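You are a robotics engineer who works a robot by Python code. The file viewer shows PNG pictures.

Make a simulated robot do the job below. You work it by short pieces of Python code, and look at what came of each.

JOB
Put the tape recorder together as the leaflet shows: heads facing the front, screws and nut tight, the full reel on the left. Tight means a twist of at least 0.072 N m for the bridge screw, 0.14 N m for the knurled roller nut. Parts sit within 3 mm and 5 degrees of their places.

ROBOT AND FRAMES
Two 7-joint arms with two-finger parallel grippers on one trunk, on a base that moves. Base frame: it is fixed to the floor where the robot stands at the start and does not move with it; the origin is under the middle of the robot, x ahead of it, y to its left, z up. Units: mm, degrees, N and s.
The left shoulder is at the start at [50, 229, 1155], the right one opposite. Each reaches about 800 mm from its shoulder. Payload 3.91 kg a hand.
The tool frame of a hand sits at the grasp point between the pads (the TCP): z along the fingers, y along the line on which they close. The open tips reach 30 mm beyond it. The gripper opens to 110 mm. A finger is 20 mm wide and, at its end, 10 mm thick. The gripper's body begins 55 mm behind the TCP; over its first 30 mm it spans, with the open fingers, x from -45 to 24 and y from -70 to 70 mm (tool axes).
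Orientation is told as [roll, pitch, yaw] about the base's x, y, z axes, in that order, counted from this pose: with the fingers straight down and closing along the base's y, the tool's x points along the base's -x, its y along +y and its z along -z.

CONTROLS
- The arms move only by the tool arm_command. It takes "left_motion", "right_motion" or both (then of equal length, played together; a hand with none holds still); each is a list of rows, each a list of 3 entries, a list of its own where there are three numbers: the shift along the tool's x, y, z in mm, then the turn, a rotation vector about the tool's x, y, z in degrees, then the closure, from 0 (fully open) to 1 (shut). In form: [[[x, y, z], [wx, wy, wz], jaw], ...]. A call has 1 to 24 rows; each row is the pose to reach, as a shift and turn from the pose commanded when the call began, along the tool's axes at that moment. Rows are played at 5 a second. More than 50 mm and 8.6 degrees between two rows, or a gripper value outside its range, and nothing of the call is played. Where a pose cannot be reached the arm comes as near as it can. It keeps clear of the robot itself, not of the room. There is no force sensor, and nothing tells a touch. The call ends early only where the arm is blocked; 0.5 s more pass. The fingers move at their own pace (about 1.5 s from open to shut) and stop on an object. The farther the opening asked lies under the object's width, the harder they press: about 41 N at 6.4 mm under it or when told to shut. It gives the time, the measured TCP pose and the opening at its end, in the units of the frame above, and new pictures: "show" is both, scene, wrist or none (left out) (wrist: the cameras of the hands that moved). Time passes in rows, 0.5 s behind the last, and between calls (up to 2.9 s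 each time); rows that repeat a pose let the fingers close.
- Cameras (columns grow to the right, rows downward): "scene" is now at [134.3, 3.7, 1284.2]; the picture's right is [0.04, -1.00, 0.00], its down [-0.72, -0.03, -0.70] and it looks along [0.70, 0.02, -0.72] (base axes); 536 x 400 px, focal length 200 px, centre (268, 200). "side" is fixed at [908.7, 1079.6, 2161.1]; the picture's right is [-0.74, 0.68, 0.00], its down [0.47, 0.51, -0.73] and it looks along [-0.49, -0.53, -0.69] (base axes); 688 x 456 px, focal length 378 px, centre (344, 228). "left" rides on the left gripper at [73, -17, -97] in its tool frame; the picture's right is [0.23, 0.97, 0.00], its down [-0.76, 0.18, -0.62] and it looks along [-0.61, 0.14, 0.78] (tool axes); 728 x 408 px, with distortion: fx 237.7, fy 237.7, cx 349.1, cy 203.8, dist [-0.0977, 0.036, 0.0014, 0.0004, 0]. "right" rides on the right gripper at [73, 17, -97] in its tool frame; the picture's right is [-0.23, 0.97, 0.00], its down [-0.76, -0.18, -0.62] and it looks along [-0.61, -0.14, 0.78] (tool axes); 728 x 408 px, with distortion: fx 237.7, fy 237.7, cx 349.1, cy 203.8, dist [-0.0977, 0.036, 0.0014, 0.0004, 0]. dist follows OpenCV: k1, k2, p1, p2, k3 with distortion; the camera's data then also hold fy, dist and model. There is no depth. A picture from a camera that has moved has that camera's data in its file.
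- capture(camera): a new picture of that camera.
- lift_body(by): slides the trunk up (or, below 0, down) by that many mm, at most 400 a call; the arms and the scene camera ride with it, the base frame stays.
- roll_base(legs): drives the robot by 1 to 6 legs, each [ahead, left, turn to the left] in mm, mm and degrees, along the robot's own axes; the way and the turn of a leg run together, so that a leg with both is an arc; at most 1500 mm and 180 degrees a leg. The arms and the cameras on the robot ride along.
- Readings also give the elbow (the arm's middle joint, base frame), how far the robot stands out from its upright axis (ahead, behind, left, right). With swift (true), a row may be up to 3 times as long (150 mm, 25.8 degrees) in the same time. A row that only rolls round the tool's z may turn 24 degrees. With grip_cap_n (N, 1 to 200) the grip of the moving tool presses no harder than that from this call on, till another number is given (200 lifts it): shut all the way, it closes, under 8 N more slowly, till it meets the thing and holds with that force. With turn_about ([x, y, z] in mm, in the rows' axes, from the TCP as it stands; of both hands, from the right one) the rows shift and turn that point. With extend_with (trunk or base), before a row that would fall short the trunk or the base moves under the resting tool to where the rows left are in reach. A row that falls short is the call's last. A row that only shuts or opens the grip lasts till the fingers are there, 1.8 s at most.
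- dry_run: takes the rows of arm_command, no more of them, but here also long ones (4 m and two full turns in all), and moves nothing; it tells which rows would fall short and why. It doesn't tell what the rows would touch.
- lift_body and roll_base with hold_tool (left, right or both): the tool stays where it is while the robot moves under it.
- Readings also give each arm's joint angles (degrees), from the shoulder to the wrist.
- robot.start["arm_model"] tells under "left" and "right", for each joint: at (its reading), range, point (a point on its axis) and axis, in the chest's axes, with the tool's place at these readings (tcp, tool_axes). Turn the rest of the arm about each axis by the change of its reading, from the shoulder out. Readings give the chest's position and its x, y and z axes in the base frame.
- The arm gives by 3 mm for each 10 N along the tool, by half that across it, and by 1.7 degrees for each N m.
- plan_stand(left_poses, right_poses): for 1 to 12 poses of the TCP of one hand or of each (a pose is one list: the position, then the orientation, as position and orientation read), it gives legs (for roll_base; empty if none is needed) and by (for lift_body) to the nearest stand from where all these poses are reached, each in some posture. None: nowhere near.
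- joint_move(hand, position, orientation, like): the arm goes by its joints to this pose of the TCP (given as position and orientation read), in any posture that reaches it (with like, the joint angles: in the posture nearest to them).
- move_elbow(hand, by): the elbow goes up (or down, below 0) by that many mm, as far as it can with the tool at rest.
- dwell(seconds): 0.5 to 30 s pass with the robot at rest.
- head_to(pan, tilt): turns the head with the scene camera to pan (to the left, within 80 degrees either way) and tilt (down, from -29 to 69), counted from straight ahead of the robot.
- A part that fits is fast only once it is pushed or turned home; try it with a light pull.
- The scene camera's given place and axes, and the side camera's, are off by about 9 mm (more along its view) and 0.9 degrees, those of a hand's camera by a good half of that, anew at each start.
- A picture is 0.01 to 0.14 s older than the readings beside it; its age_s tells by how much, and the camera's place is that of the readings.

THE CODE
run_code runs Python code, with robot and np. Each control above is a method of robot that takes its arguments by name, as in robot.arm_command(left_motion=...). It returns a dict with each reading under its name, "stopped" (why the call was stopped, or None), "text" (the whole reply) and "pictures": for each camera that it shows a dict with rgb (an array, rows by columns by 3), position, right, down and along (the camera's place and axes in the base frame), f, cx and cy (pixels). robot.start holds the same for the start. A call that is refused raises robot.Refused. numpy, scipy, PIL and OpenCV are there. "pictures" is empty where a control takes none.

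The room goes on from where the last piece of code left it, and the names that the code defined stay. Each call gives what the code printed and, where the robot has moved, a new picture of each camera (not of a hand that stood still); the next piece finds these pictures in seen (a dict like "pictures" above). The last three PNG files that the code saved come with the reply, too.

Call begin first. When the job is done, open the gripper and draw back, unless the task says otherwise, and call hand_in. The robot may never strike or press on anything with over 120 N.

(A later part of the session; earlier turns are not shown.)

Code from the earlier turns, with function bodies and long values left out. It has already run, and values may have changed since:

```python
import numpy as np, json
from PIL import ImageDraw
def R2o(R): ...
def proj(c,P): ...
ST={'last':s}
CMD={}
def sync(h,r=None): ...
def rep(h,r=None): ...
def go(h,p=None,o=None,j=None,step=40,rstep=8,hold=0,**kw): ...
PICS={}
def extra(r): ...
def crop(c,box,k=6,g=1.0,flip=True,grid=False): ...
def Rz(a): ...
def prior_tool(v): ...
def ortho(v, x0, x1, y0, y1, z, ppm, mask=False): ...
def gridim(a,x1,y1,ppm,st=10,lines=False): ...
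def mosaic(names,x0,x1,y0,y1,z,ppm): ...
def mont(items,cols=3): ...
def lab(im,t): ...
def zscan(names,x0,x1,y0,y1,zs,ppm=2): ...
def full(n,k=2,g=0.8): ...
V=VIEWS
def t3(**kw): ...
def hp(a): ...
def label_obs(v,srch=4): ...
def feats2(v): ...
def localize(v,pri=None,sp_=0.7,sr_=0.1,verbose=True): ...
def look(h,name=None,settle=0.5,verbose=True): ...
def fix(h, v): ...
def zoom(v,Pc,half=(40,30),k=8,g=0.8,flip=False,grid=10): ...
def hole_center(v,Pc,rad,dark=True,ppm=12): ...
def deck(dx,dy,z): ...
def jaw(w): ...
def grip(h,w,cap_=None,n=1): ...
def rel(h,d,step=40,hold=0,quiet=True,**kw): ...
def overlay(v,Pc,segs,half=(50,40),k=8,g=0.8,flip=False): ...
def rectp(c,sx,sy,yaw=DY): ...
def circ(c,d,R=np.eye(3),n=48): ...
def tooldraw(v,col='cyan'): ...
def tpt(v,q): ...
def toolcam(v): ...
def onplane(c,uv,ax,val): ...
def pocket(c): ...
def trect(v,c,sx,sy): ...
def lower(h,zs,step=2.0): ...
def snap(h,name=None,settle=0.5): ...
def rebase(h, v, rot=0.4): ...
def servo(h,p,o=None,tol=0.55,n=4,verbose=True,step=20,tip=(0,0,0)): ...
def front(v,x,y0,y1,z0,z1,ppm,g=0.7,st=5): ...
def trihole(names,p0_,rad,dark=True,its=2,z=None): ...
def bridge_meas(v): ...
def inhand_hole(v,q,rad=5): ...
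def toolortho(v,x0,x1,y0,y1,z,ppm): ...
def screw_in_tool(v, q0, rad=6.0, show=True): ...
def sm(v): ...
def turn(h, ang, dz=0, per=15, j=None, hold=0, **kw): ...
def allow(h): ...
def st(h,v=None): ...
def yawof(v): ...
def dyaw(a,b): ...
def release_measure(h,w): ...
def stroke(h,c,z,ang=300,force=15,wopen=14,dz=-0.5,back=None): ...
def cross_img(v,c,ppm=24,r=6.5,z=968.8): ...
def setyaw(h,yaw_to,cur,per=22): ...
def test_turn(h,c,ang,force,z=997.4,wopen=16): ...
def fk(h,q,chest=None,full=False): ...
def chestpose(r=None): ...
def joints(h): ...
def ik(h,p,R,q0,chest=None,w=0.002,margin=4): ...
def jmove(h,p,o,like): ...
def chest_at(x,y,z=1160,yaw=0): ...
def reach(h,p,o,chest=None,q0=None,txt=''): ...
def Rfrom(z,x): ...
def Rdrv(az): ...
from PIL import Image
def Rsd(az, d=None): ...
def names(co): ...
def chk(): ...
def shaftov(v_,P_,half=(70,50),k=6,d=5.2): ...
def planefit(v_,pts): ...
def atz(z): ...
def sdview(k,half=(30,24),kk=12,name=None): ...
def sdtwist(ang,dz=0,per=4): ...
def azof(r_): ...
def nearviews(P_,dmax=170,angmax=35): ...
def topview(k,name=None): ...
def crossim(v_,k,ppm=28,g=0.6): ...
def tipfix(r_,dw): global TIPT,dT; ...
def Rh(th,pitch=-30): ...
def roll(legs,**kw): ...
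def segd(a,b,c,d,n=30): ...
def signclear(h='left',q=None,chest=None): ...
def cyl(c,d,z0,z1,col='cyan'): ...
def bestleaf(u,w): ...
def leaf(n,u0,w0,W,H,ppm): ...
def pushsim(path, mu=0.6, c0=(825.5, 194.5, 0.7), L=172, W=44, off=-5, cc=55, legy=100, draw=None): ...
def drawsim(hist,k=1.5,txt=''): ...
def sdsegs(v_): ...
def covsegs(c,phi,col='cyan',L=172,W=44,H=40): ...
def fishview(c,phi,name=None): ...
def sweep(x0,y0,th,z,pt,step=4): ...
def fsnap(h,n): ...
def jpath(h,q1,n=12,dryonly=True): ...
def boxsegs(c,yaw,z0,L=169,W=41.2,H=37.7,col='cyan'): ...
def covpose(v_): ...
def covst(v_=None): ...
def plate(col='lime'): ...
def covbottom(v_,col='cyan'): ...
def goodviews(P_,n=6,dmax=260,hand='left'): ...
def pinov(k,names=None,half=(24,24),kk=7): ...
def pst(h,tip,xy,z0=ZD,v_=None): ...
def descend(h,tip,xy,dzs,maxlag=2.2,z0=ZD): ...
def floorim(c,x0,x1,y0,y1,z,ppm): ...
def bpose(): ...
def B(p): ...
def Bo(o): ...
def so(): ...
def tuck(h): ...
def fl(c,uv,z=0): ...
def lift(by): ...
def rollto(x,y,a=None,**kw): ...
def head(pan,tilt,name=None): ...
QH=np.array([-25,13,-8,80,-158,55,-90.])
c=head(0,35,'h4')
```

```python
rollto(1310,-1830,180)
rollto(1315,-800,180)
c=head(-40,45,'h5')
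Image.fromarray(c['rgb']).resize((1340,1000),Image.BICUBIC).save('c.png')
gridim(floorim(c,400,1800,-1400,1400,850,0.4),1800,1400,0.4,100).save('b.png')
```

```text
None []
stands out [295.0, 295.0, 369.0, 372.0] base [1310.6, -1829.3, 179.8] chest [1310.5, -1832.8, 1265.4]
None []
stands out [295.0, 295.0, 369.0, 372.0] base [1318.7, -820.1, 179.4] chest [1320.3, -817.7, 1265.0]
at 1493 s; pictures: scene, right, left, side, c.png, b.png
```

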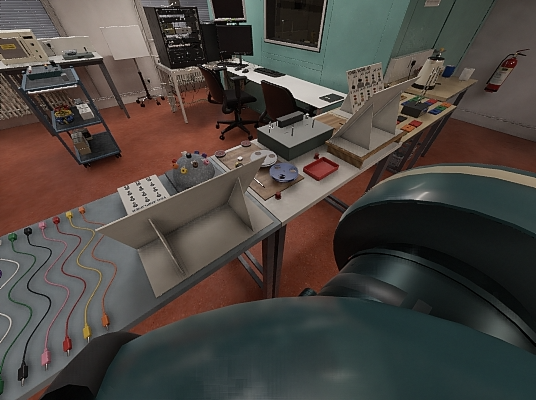

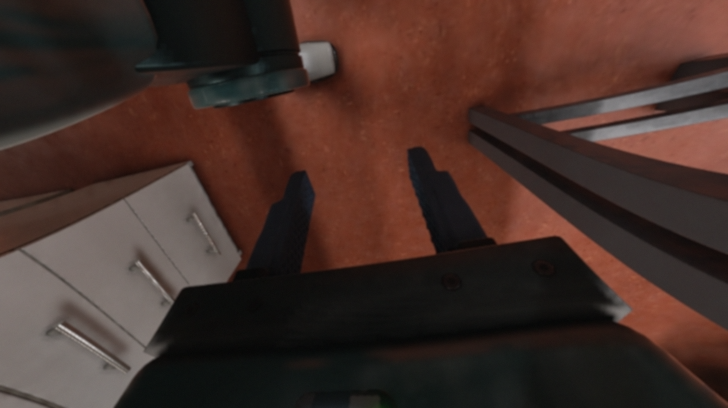

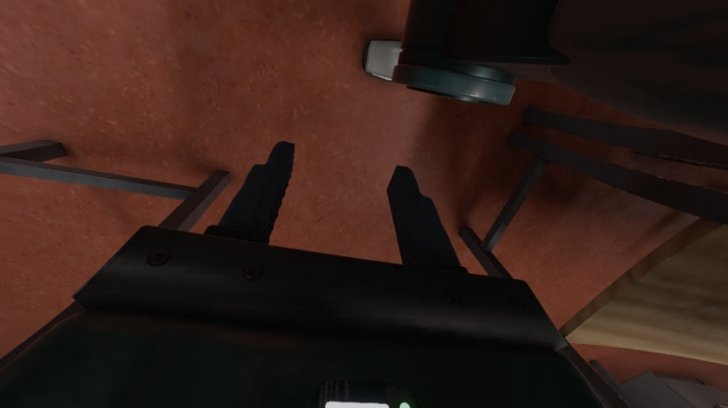

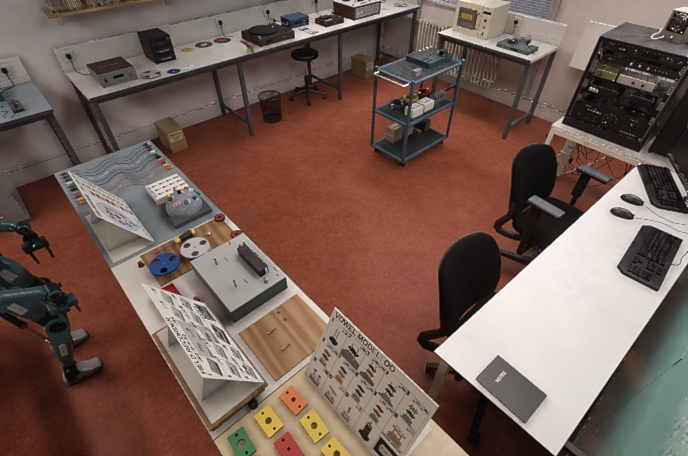

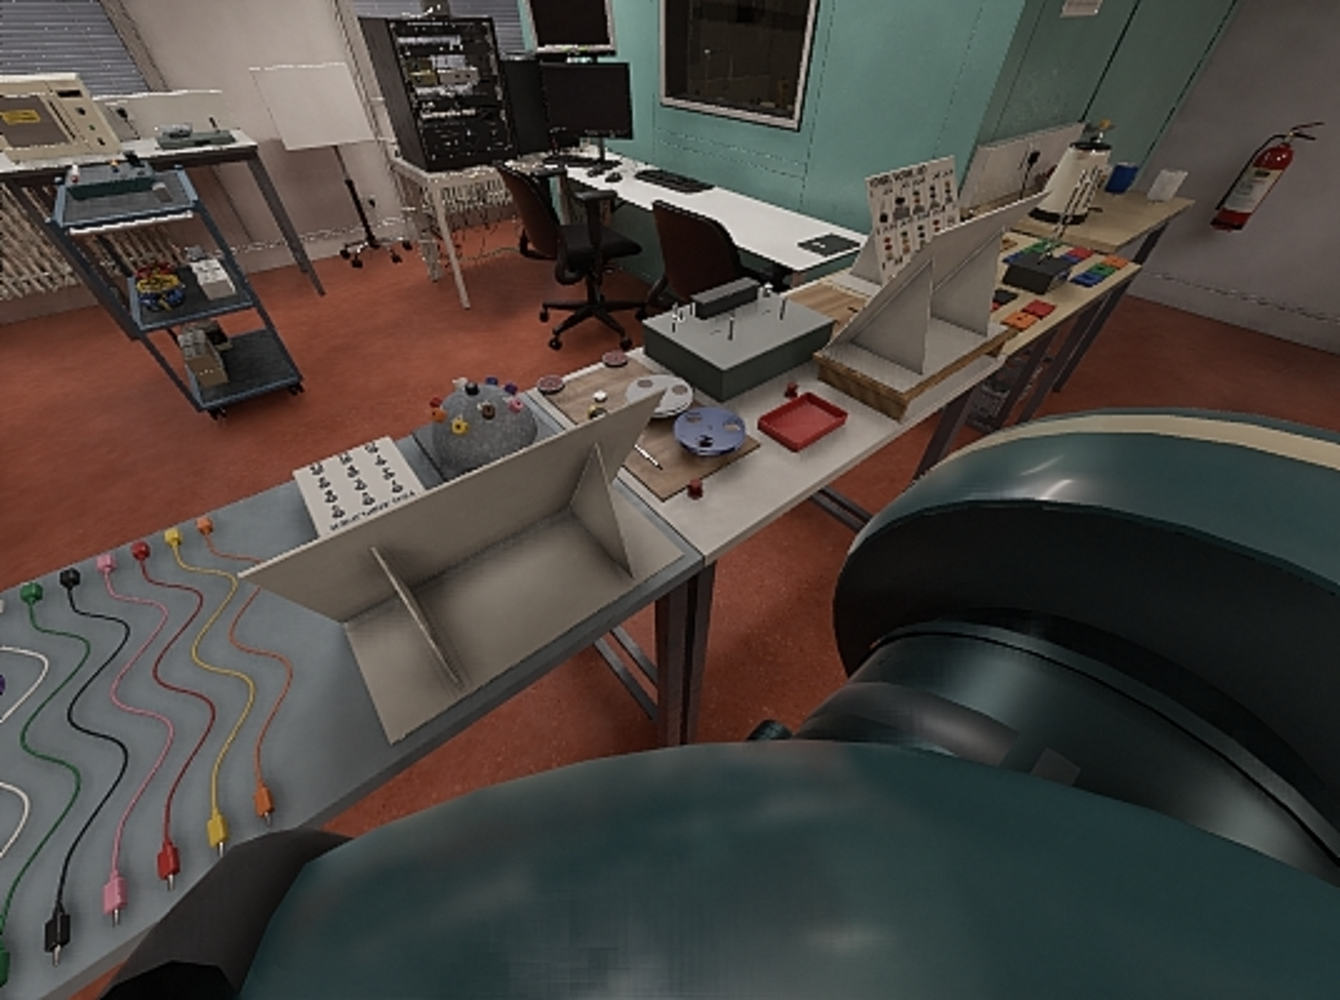

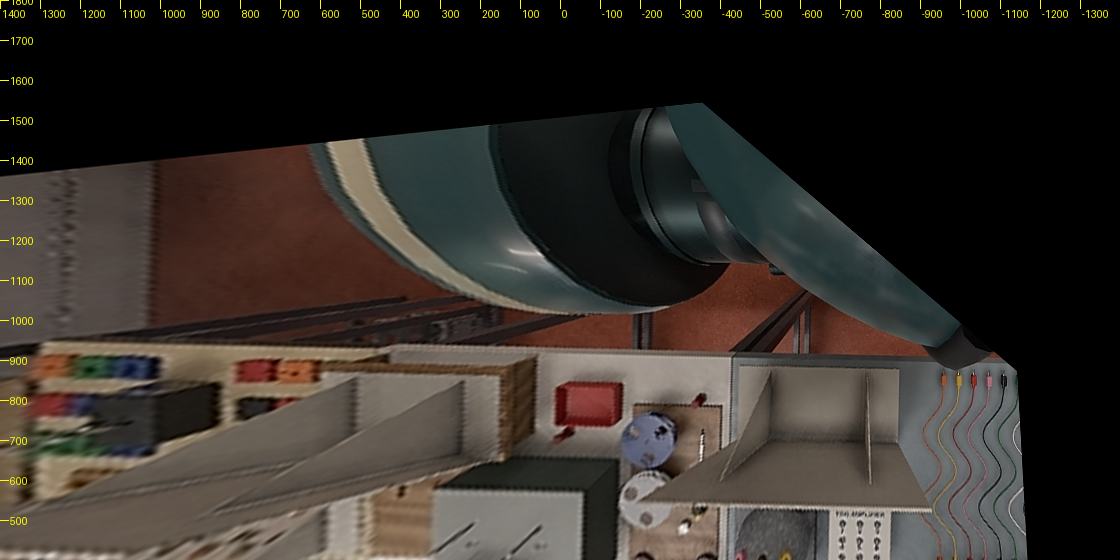

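```python
rollto(1315,-100,180)
rollto(1315,780,180)
c=head(10,50,'h6')
Image.fromarray(c['rgb']).resize((1340,1000),Image.BICUBIC).save('c.png')
vl=fsnap('left','bk1'); vr=fsnap('right','bk2')
gridim(ortho(vl,400,1200,200,1200,0,1.0),1200,1200,1.0,50).save('a.png')
gridim(ortho(vr,400,1200,400,1400,0,1.0),1200,1400,1.0,50).save('b.png')
```

```text
None []
stands out [295.0, 295.0, 369.0, 372.0] base [1312.0, -107.8, -179.0] chest [1312.4, -108.7, 1265.5]
None []
stands out [295.0, 295.0, 369.0, 372.0] base [1325.5, 784.4, 178.8] chest [1324.2, 785.6, 1265.0]
at 1511 s; pictures: scene, right, left, side, c.png, a.png, b.png
```

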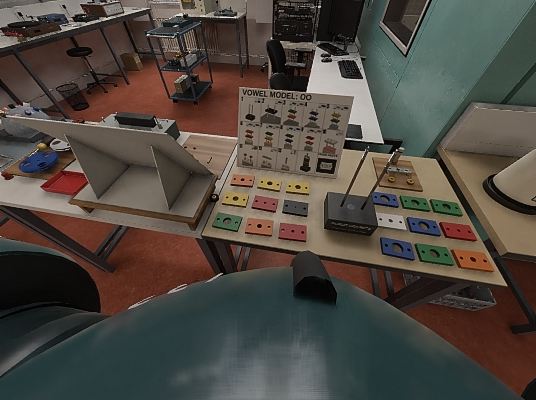

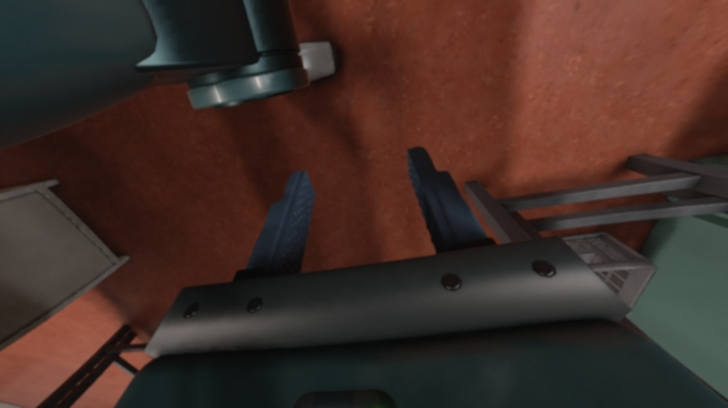

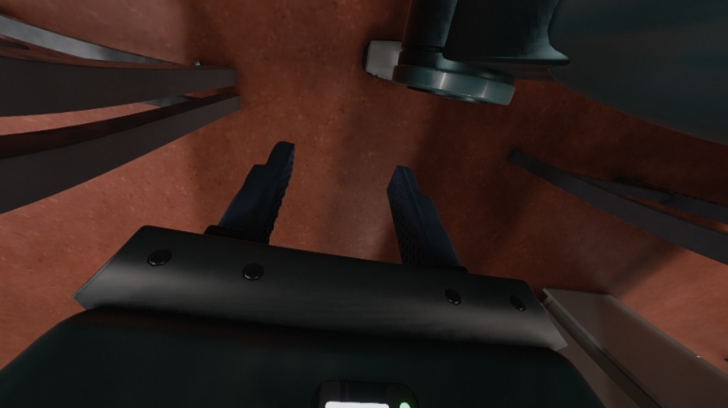

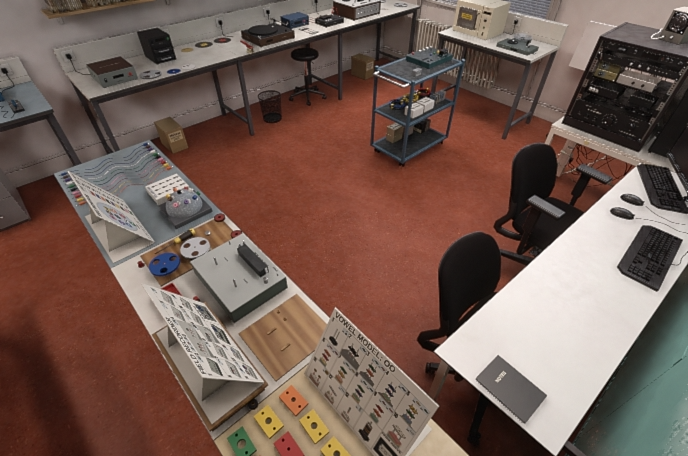

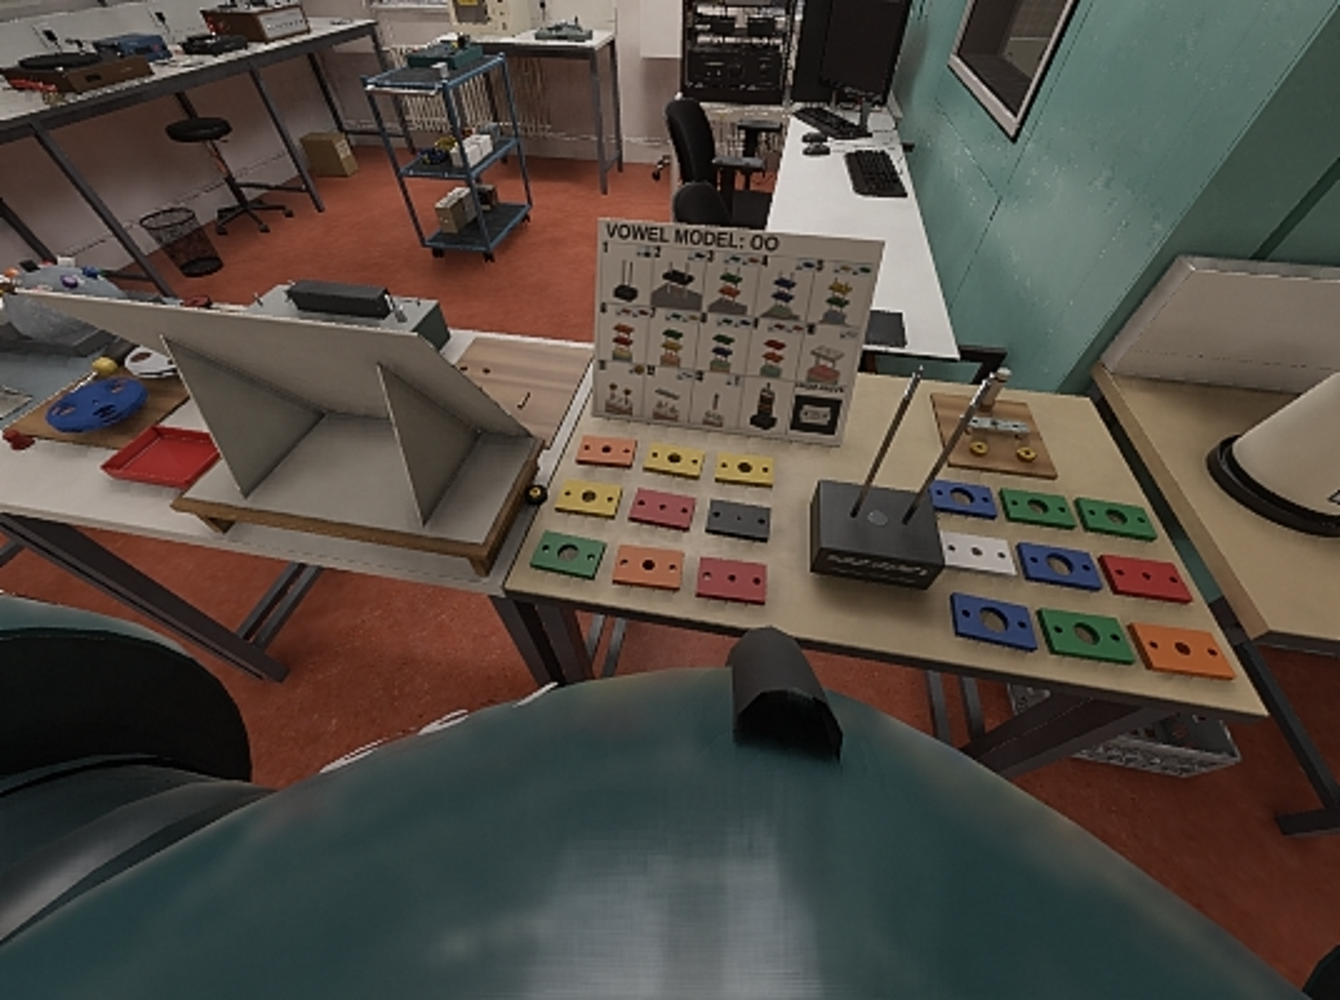

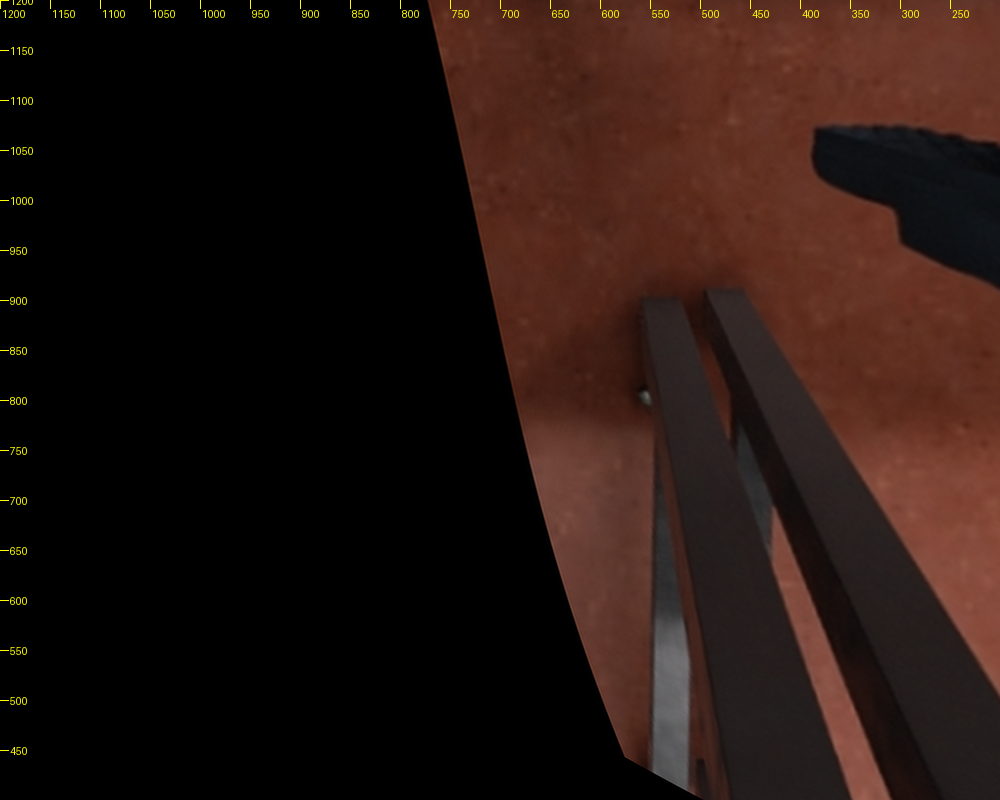

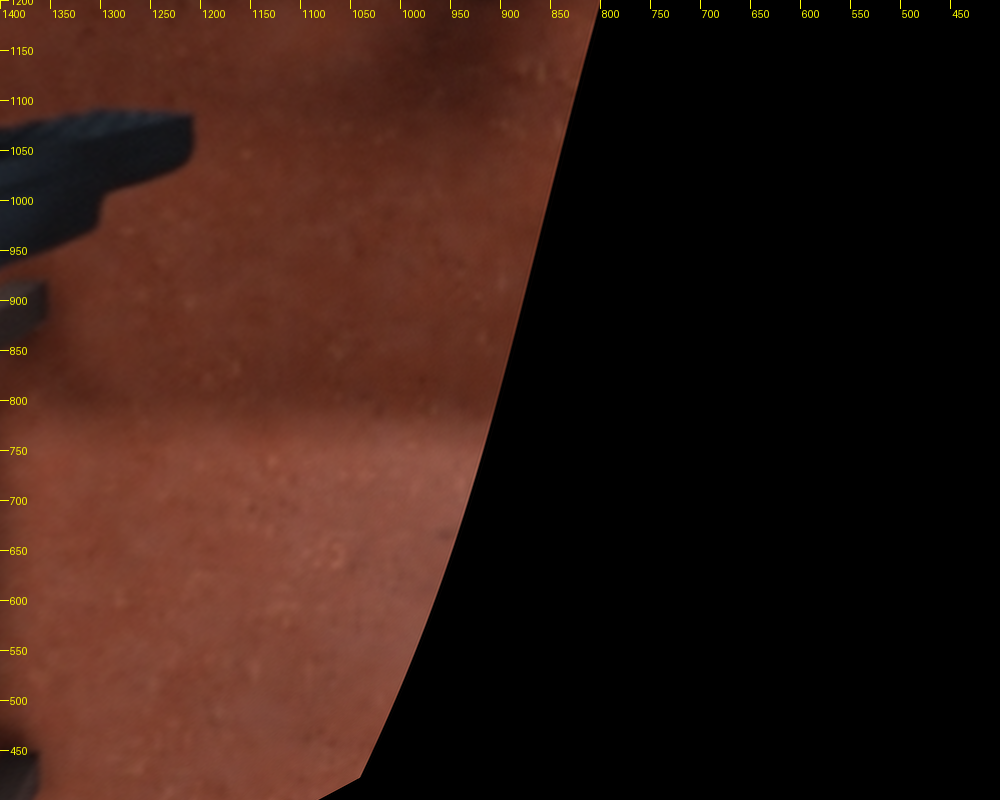

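```python
cz=ST['last']['chest position'][2]
go('left',B([170,350,cz-560]),Bo([0,0,90]),quiet=False); print(joints('left'),ST['last']['left_elbow'])
go('right',B([170,-350,cz-560]),Bo([0,0,-90]),quiet=False); print(joints('right'),ST['last']['right_elbow']); so()
rollto(1320,950,180)
lift(-250)
print(ST['last']['chest axes'])
```

```text
left t=1512.6 p=[1147.6  439.1  706.4] o=[ -0.1  -0.1 -90.9] open=59.9 err=[-0.61  0.96  1.4 ] rerr=[-0.1  0.1  0.3] stop=None
[ -36.5   28.8   -0.7  104.3 -155.4   65.9  -81.8] [1413.7, 405.7, 1031.9]
right t=1514.4 p=[1164.9 1136.4  705.5] o=[-0.2  0.  89. ] open=59.7 err=[ 2.03 -1.58  0.5 ] rerr=[-0.  -0.2  0.2] stop=None
[ -37.    29.3   -0.9  104.5 -155.    65.8  -81.5] [1428.3, 1163.1, 1035.6]
stands out [295.0, 295.0, 441.0, 443.0] base [1325.5, 784.5, 178.8] chest [1324.3, 785.7, 1264.7]
None []
stands out [295.0, 295.0, 440.0, 443.0] base [1320.3, 950.2, -179.8] chest [1318.1, 949.9, 1264.3]
None [] [-235.0, 268.0]
stands out [295.0, 295.0, 441.0, 443.0] base [1320.3, 950.4, -179.8] chest [1317.1, 950.0, 1016.1]
[[-1.0, -0.0029, 0.0], [0.0029, -1.0, 0.0], [0.0, 0.0, 1.0]]
at 1520 s; pictures: scene, right, left, side
```

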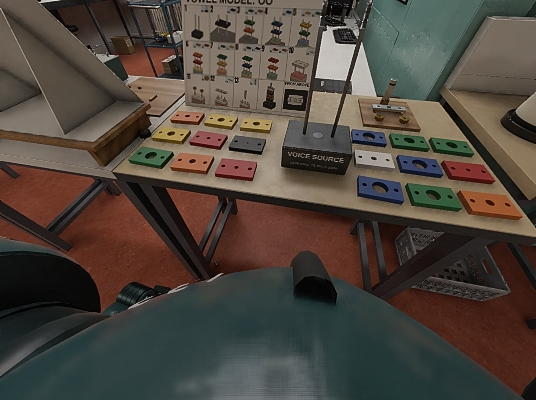

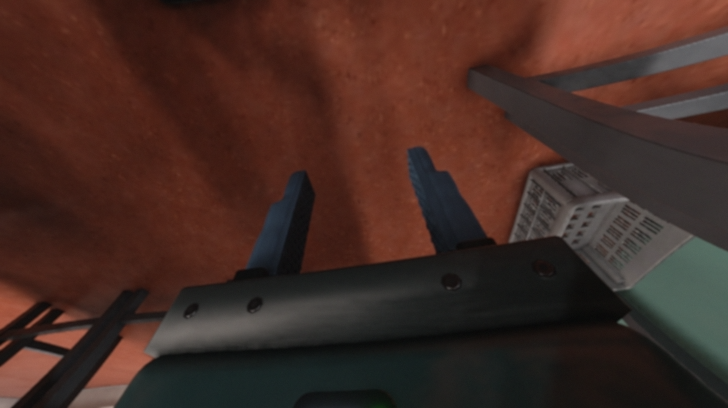

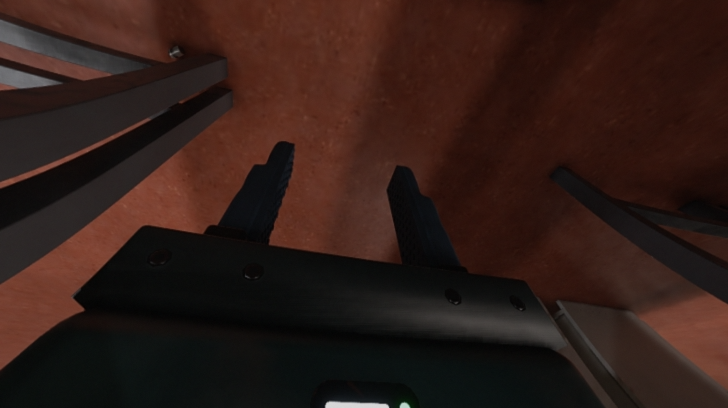

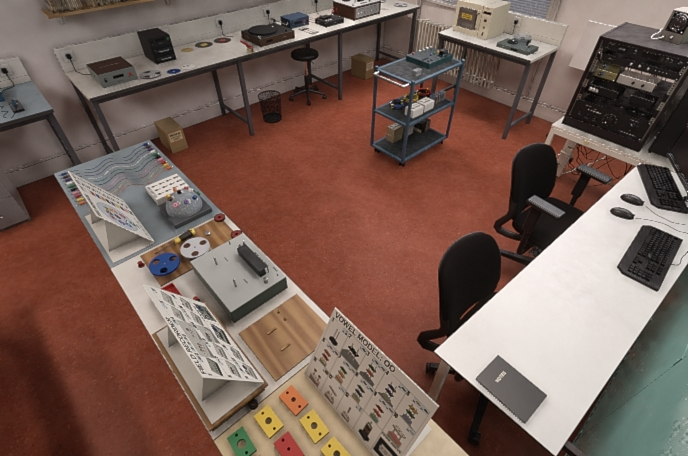

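```python
v=fsnap('left','bk3')
go('left',CMD['left'][0]+[0,0,80],quiet=True); go('right',CMD['right'][0]+[0,0,80],quiet=True)
lift(-234)
print(ST['last']['chest axes'])
rollto(1290,860,140)
for h in ('left','right'): rep(h); print(joints(h),ST['last'][h+'_elbow'])
v=fsnap('left','bk4')
c=head(30,55,'h7')
```

```text
None [] [-1.0, 502.0]
stands out [295.0, 295.0, 465.0, 468.0] base [1320.3, 950.4, -179.8] chest [1319.0, 950.8, 782.4]
[[-1.0, -0.0029, 0.0], [0.0029, -1.0, 0.0], [0.0, 0.0, 1.0]]
None []
stands out [295.0, 295.0, 465.0, 467.0] base [1286.6, 863.2, 140.1] chest [1287.8, 862.4, 782.1]
left t=1529.5 p=[932.1 704.9 301.8] o=[   0.    -0.1 -130. ] open=59.9 err=[0. 0. 0.] rerr=[0. 0. 0.] stop=None
[ -43.    32.8    5.9  120.8 -151.6   76.5  -77.9] [1117.5, 484.8, 579.1]
right t=1529.5 p=[1384.4 1234.7  302.6] o=[-0.1  0.3 49.9] open=59.7 err=[0. 0. 0.] rerr=[0. 0. 0.] stop=None
[ -44.1   33.3    6.1  121.3 -151.1   76.   -77.6] [1634.6, 1095.5, 585.6]
at 1531 s; pictures: scene, right, left, side
```

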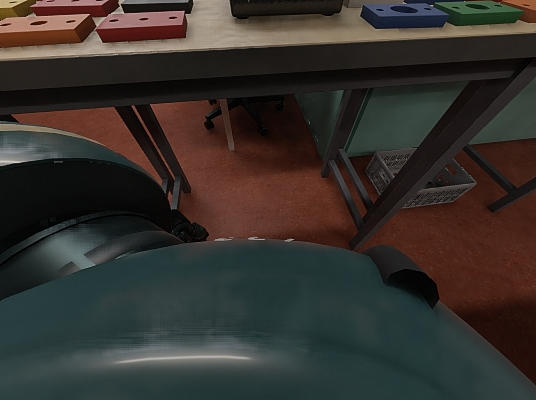

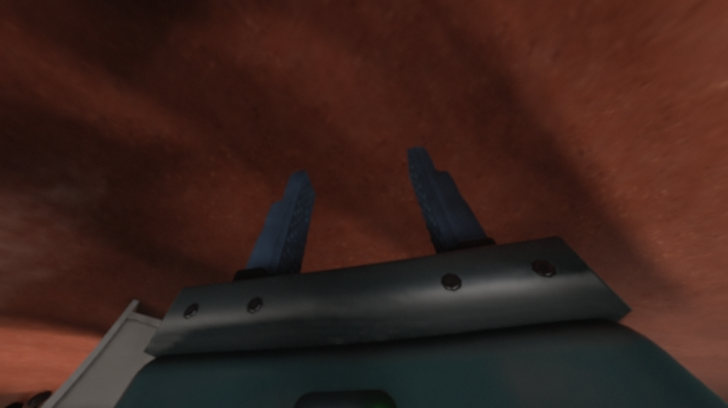

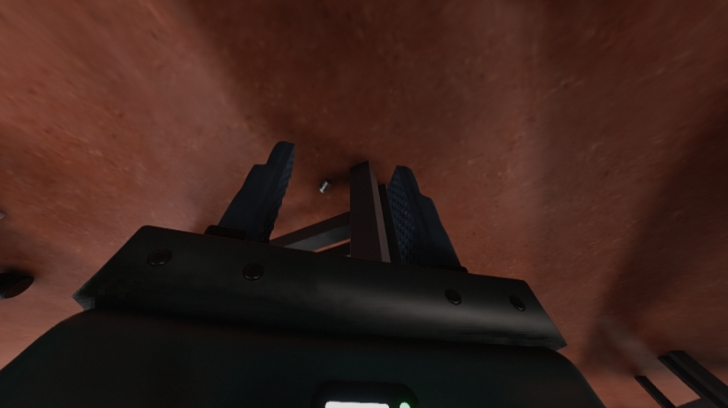

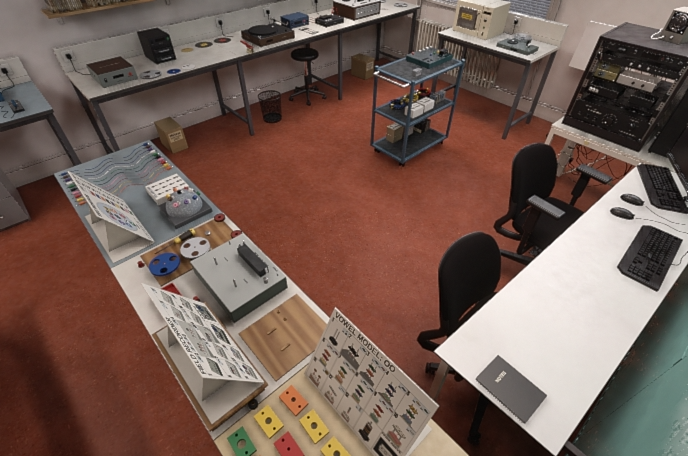

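```python
BOX={'leg':([865,518,0],[903,558,800]),'leg2':([872,457,0],[910,495,800]),'str':([440,523,115],[865,553,147]),'top':([375,510,822],[940,1420,852]),'apron':([400,520,785],[910,1390,825]),'floor':([-1e4,-1e4,-100],[1e4,1e4,0])}
def dbox(P,b):
    lo,hi=np.array(b[0],float),np.array(b[1],float); d=np.maximum(lo-P,P-hi)
    return np.linalg.norm(np.maximum(d,0),axis=-1)+np.minimum(d.max(-1),0)
def handpts(h,w):
    s=-1 if h=='left' else 1
    g=lambda a,b,n:np.linspace(a,b,n)
    body=np.array([[x,y,z] for x in g(-45,24,5) for y in g(-70,70,9) for z in g(-100,-55,4)])
    camp=np.array([[x,s*17+y,z] for x in (55,73,92) for y in (-22,0,22) for z in (-125,-105,-85)])
    fing=np.array([[x,sg*(w/2+y),z] for sg in (-1,1) for x in (-10,10) for (y,z) in ((0,31),(8,31),(10.5,20),(0,0),(14.5,0),(0,-55),(16,-55))])
    return dict(body=body,cam=camp,fing=fing)
def clear(h,q=None,chest=None,w=None,pose=None,verbose=True,skip=()):
    q=joints(h) if q is None else q; p,R,pts=fk(h,q,chest,True); w=ST['last'][h+'_opening'] if w is None else w
    if pose is not None: p,R=pose
    L=lambda a,b:a+(b-a)*np.linspace(0,1,15)[:,None]
    parts={'shoulder':(pts[1][None],85),'upper':(L(pts[1],pts[3]),62),'fore':(L(pts[3],pts[5]),55),'wrist':(L(p-190*R[:,2],p-100*R[:,2]),48)}
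    for k,a in handpts(h,w).items(): parts[k]=(p+a@R.T,0)
    out=sorted((float(dbox(P,b).min()-r),k,n) for k,(P,r) in parts.items() for n,b in BOX.items() if (k,n) not in skip)
    if verbose: print('  clear',[(round(d),k,n) for d,k,n in out[:6]],'elbow',np.round(pts[3]))
    return out
clear('left')
rollto(1287,950,140); clear('left')
go('left',[900,720,200],[0,0,-115],quiet=False); clear('left'); v=fsnap('left','bk5')
go('left',[840,700,130],[0,0,-95],quiet=False); clear('left'); v=fsnap('left','bk6'); print(joints('left'))
mont([lab(crop(V[k],(200,60,520,260),3,0.6,False,20),k) for k in ('bk4','bk5','bk6')],1).save('a.png')
```

```text
clear [(63, 'fore', 'leg'), (82, 'shoulder', 'top'), (87, 'body', 'leg'), (98, 'fore', 'leg2'), (102, 'wrist', 'leg'), (105, 'upper', 'top')] elbow [1118.  485.  579.]
None []
stands out [295.0, 295.0, 465.0, 467.0] base [1289.1, 948.3, 140.0] chest [1287.1, 949.5, 782.3]
  clear [(81, 'shoulder', 'top'), (104, 'upper', 'top'), (107, 'shoulder', 'apron'), (118, 'fore', 'leg'), (130, 'upper', 'apron'), (152, 'upper', 'leg')] elbow [1117.  572.  579.]
left t=1533.9 p=[902.7 719.8 199.4] o=[  -0.4    0.1 -115.2] open=59.9 err=[ 2.7 -0.2 -0.6] rerr=[ 0.26  0.32 -0.2 ] stop=None
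  clear [(81, 'shoulder', 'top'), (84, 'fore', 'leg'), (101, 'body', 'leg'), (104, 'upper', 'top'), (107, 'shoulder', 'apron'), (113, 'wrist', 'leg')] elbow [1117.  592.  558.]
left t=1535.3 p=[840.8 699.2 129.9] o=[  0.2   0.3 -94.8] open=59.9 err=[ 0.8 -0.8 -0.1] rerr=[ 0.28 -0.22  0.2 ] stop=None
  clear [(71, 'fore', 'leg'), (81, 'shoulder', 'top'), (91, 'body', 'leg'), (96, 'wrist', 'leg'), (99, 'fing', 'floor'), (104, 'upper', 'top')] elbow [1063.  654.  515.]
[ -18.7   26.6    9.6   62.6 -143.3   52.5  -80.4]
at 1536 s; pictures: scene, right, left, side, a.png
```

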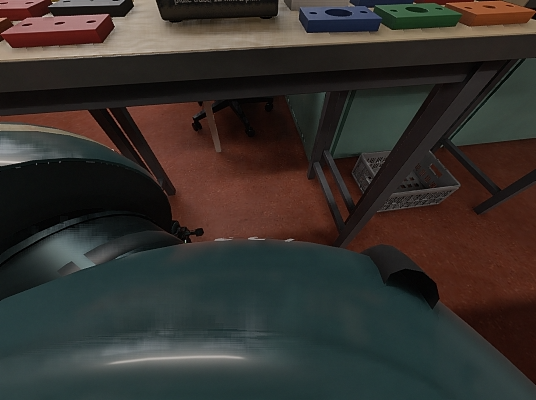

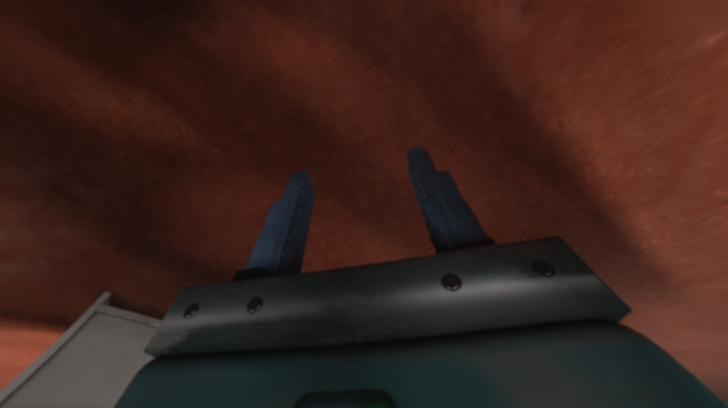

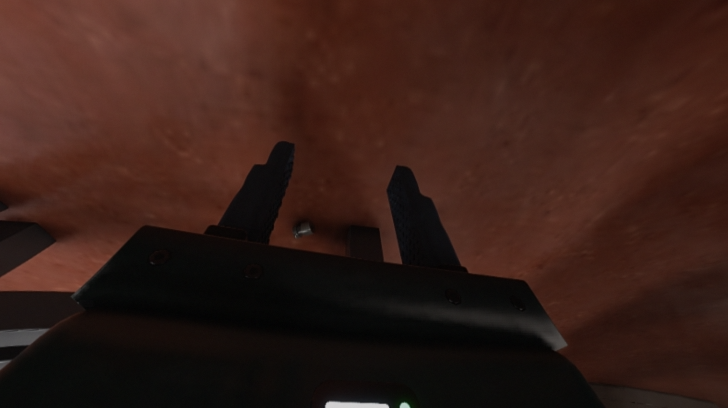

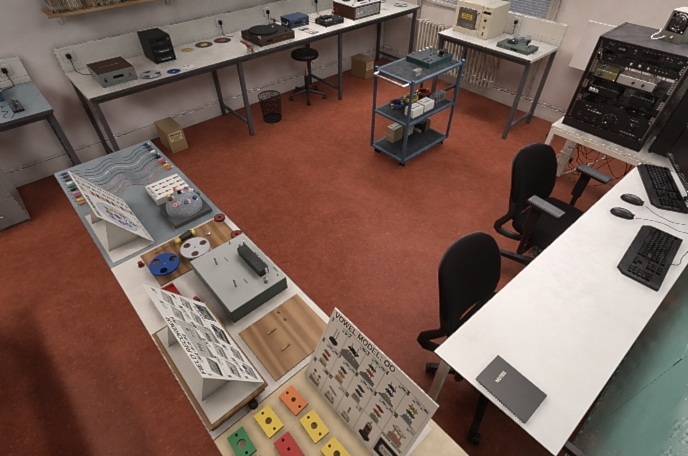

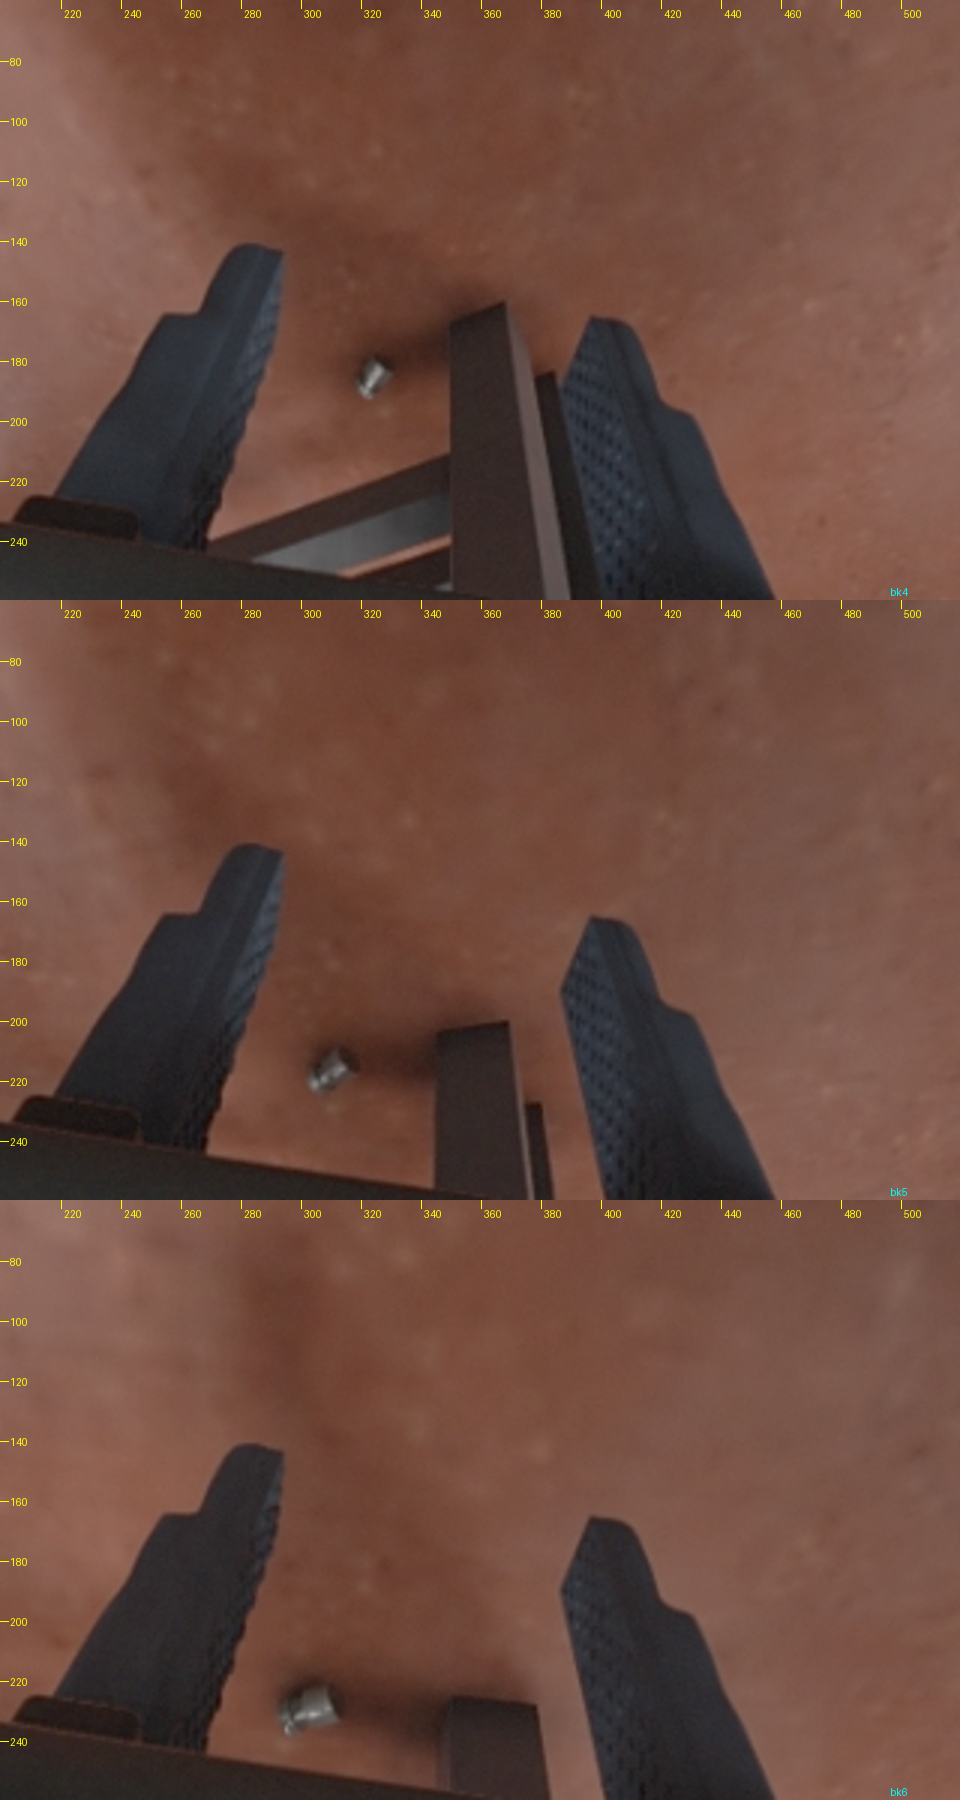

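```python
go('left',[830,680,130],[0,-35,-95],quiet=False); clear('left'); v=fsnap('left','bk7'); print(joints('left'))
go('left',[830,650,70],[0,-35,-95],quiet=False); clear('left'); v=fsnap('left','bk8'); print(joints('left'))
def boxsegs(b,col='yellow'):
    lo,hi=b; S=[]
    for ax in range(3):
        o=[i for i in range(3) if i!=ax]
        for a in (lo,hi):
            for c in (lo,hi):
                P=np.zeros((25,3)); P[:,ax]=np.linspace(lo[ax],hi[ax],25); P[:,o[0]]=a[o[0]]; P[:,o[1]]=c[o[1]]; S.append((P,col))
    return S
def full(v,segs,k=2,g=0.6,box=(0,0,728,300)):
    if isinstance(v,str): v=V[v]
    im=crop(v,box,k,g,False,20); d=ImageDraw.Draw(im)
    for pts,col in segs:
        pts=np.array(pts,float); ok=((pts-v['position'])@v['along']>0.35*np.linalg.norm(pts-v['position'],axis=1)) if 'position' in v else np.ones(len(pts),bool)
        if ok.sum()<1: continue
        q=(proj(v,pts[ok])-box[:2]+0.5)*k
        if len(q)==1: d.ellipse([q[0,0]-2,q[0,1]-2,q[0,0]+2,q[0,1]+2],fill=col)
        else: d.line([tuple(a) for a in q],fill=col,width=1)
    return lab(im,v['name'])
print(V['bk8'].keys())
sg=boxsegs(([865,518,0],[903,558,250]))+boxsegs(([600,523,115],[865,553,147]),'cyan')
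mont([full(k,sg) for k in ('bk4','bk7','bk8')],1).save('a.png')
```

```text
left t=1537.7 p=[830.2 681.  130.1] o=[  0.  -34.8 -95.3] open=59.9 err=[0.2 1.  0.1] rerr=[ 0.2  -0.02 -0.3 ] stop=None
  clear [(81, 'shoulder', 'top'), (83, 'upper', 'leg'), (90, 'fore', 'leg'), (93, 'fing', 'leg'), (99, 'fing', 'str'), (99, 'fing', 'floor')] elbow [986. 677. 524.]
[  -2.6   36.   -33.4   54.4 -163.9   65.9  -34.6]
EXTRA ['left hand out of reach, approached as far as the arm can: row 2 (row 2: the arm is stretched; short by 8.0 mm and 0.0 degrees)']
left t=1539.6 p=[830.1 652.8  76.7] o=[  0.  -34.8 -95. ] open=59.9 err=[0.1 2.8 6.7] rerr=[ 0.2  -0.02 -0.  ] stop=None
Traceback (most recent call last):
  File "code207", line 2, in <module>
    go('left',[830,650,70],[0,-35,-95],quiet=False); clear('left'); v=fsnap('left','bk8'); print(joints('left'))
    ~~^^^^^^^^^^^^^^^^^^^^^^^^^^^^^^^^^^^^^^^^^^^^^
  File "code3", line 45, in go
    return play(h,w,**kw)
  File "code7", line 15, in play
    rep(h); sync(h); raise RuntimeError('stopped: '+str(r['stopped']))
                     ^^^^^^^^^^^^^^^^^^^^^^^^^^^^^^^^^^^^^^^^^^^^^^^^^
RuntimeError: stopped: None
at 1540 s; pictures: scene, left, side
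```

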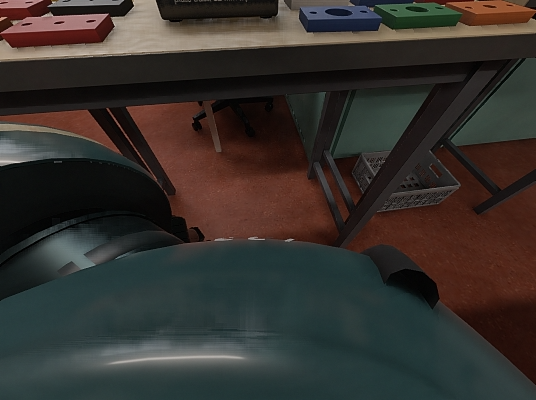

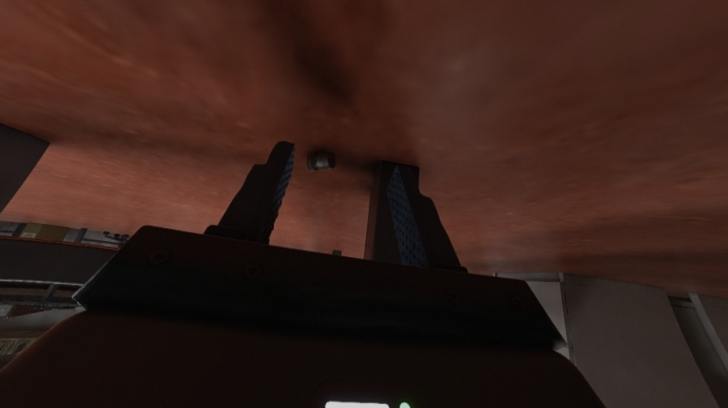

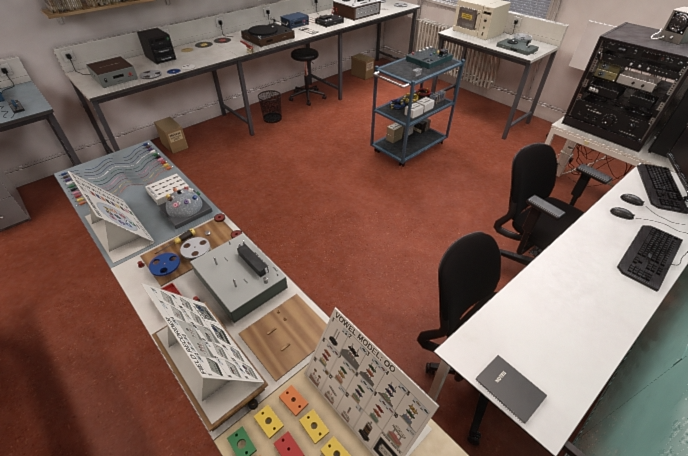

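```python
v=fsnap('left','bk8')
go('left',[835,680,150],[0,-35,-95],quiet=False); clear('left'); print(joints('left'))
def boxsegs(b,col='yellow'):
    lo,hi=b; S=[]
    for ax in range(3):
        o=[i for i in range(3) if i!=ax]
        for a in (lo,hi):
            for c in (lo,hi):
                P=np.zeros((25,3)); P[:,ax]=np.linspace(lo[ax],hi[ax],25); P[:,o[0]]=a[o[0]]; P[:,o[1]]=c[o[1]]; S.append((P,col))
    return S
def full(v,segs,k=2,g=0.6,box=(0,0,728,300)):
    if isinstance(v,str): v=V[v]
    im=crop(v,box,k,g,False,20); d=ImageDraw.Draw(im)
    for pts,col in segs:
        pts=np.array(pts,float); ok=((pts-v['position'])@v['along']>0.35*np.linalg.norm(pts-v['position'],axis=1)) if 'position' in v else np.ones(len(pts),bool)
        if ok.sum()<1: continue
        q=(proj(v,pts[ok])-box[:2]+0.5)*k
        if len(q)==1: d.ellipse([q[0,0]-2,q[0,1]-2,q[0,0]+2,q[0,1]+2],fill=col)
        else: d.line([tuple(a) for a in q],fill=col,width=1)
    return lab(im,v['name'])
print(V['bk8'].keys())
sg=boxsegs(([865,518,0],[903,558,250]))+boxsegs(([600,523,115],[865,553,147]),'cyan')
mont([full(k,sg) for k in ('bk3','bk4','bk7')],1).save('a.png')
mont([gridim(ortho(V[k],760,930,490,620,z,4),930,620,4,10) for k,z in (('bk4',0),('bk5',0),('bk6',0),('bk7',0),('bk8',0),('bk6',8.5))],3).point(lambda x:int(255*(x/255)**0.6)).save('b.png')
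```

```text
left t=1542.3 p=[834.9 678.4 150.3] o=[  0.  -35.3 -95.2] open=59.9 err=[-0.1 -1.6  0.3] rerr=[-0.3   0.03 -0.2 ] stop=None
  clear [(49, 'upper', 'leg'), (56, 'fore', 'leg'), (81, 'shoulder', 'top'), (91, 'fing', 'leg'), (94, 'upper', 'top'), (96, 'fing', 'str')] elbow [950. 659. 555.]
[   2.1   45.7  -53.1   62.5 -151.8   66.6  -23.6]
dict_keys(['position', 'right', 'down', 'along', 'f', 'cx', 'cy', 'fy', 'dist', 'model', 'age_s', 'rgb', 'tp', 'tR', 'cp', 'cR', 'open', 'hand', 'name', 'raw', 'pri', 'T'])
at 1542 s; pictures: scene, left, side, a.png, b.png
```

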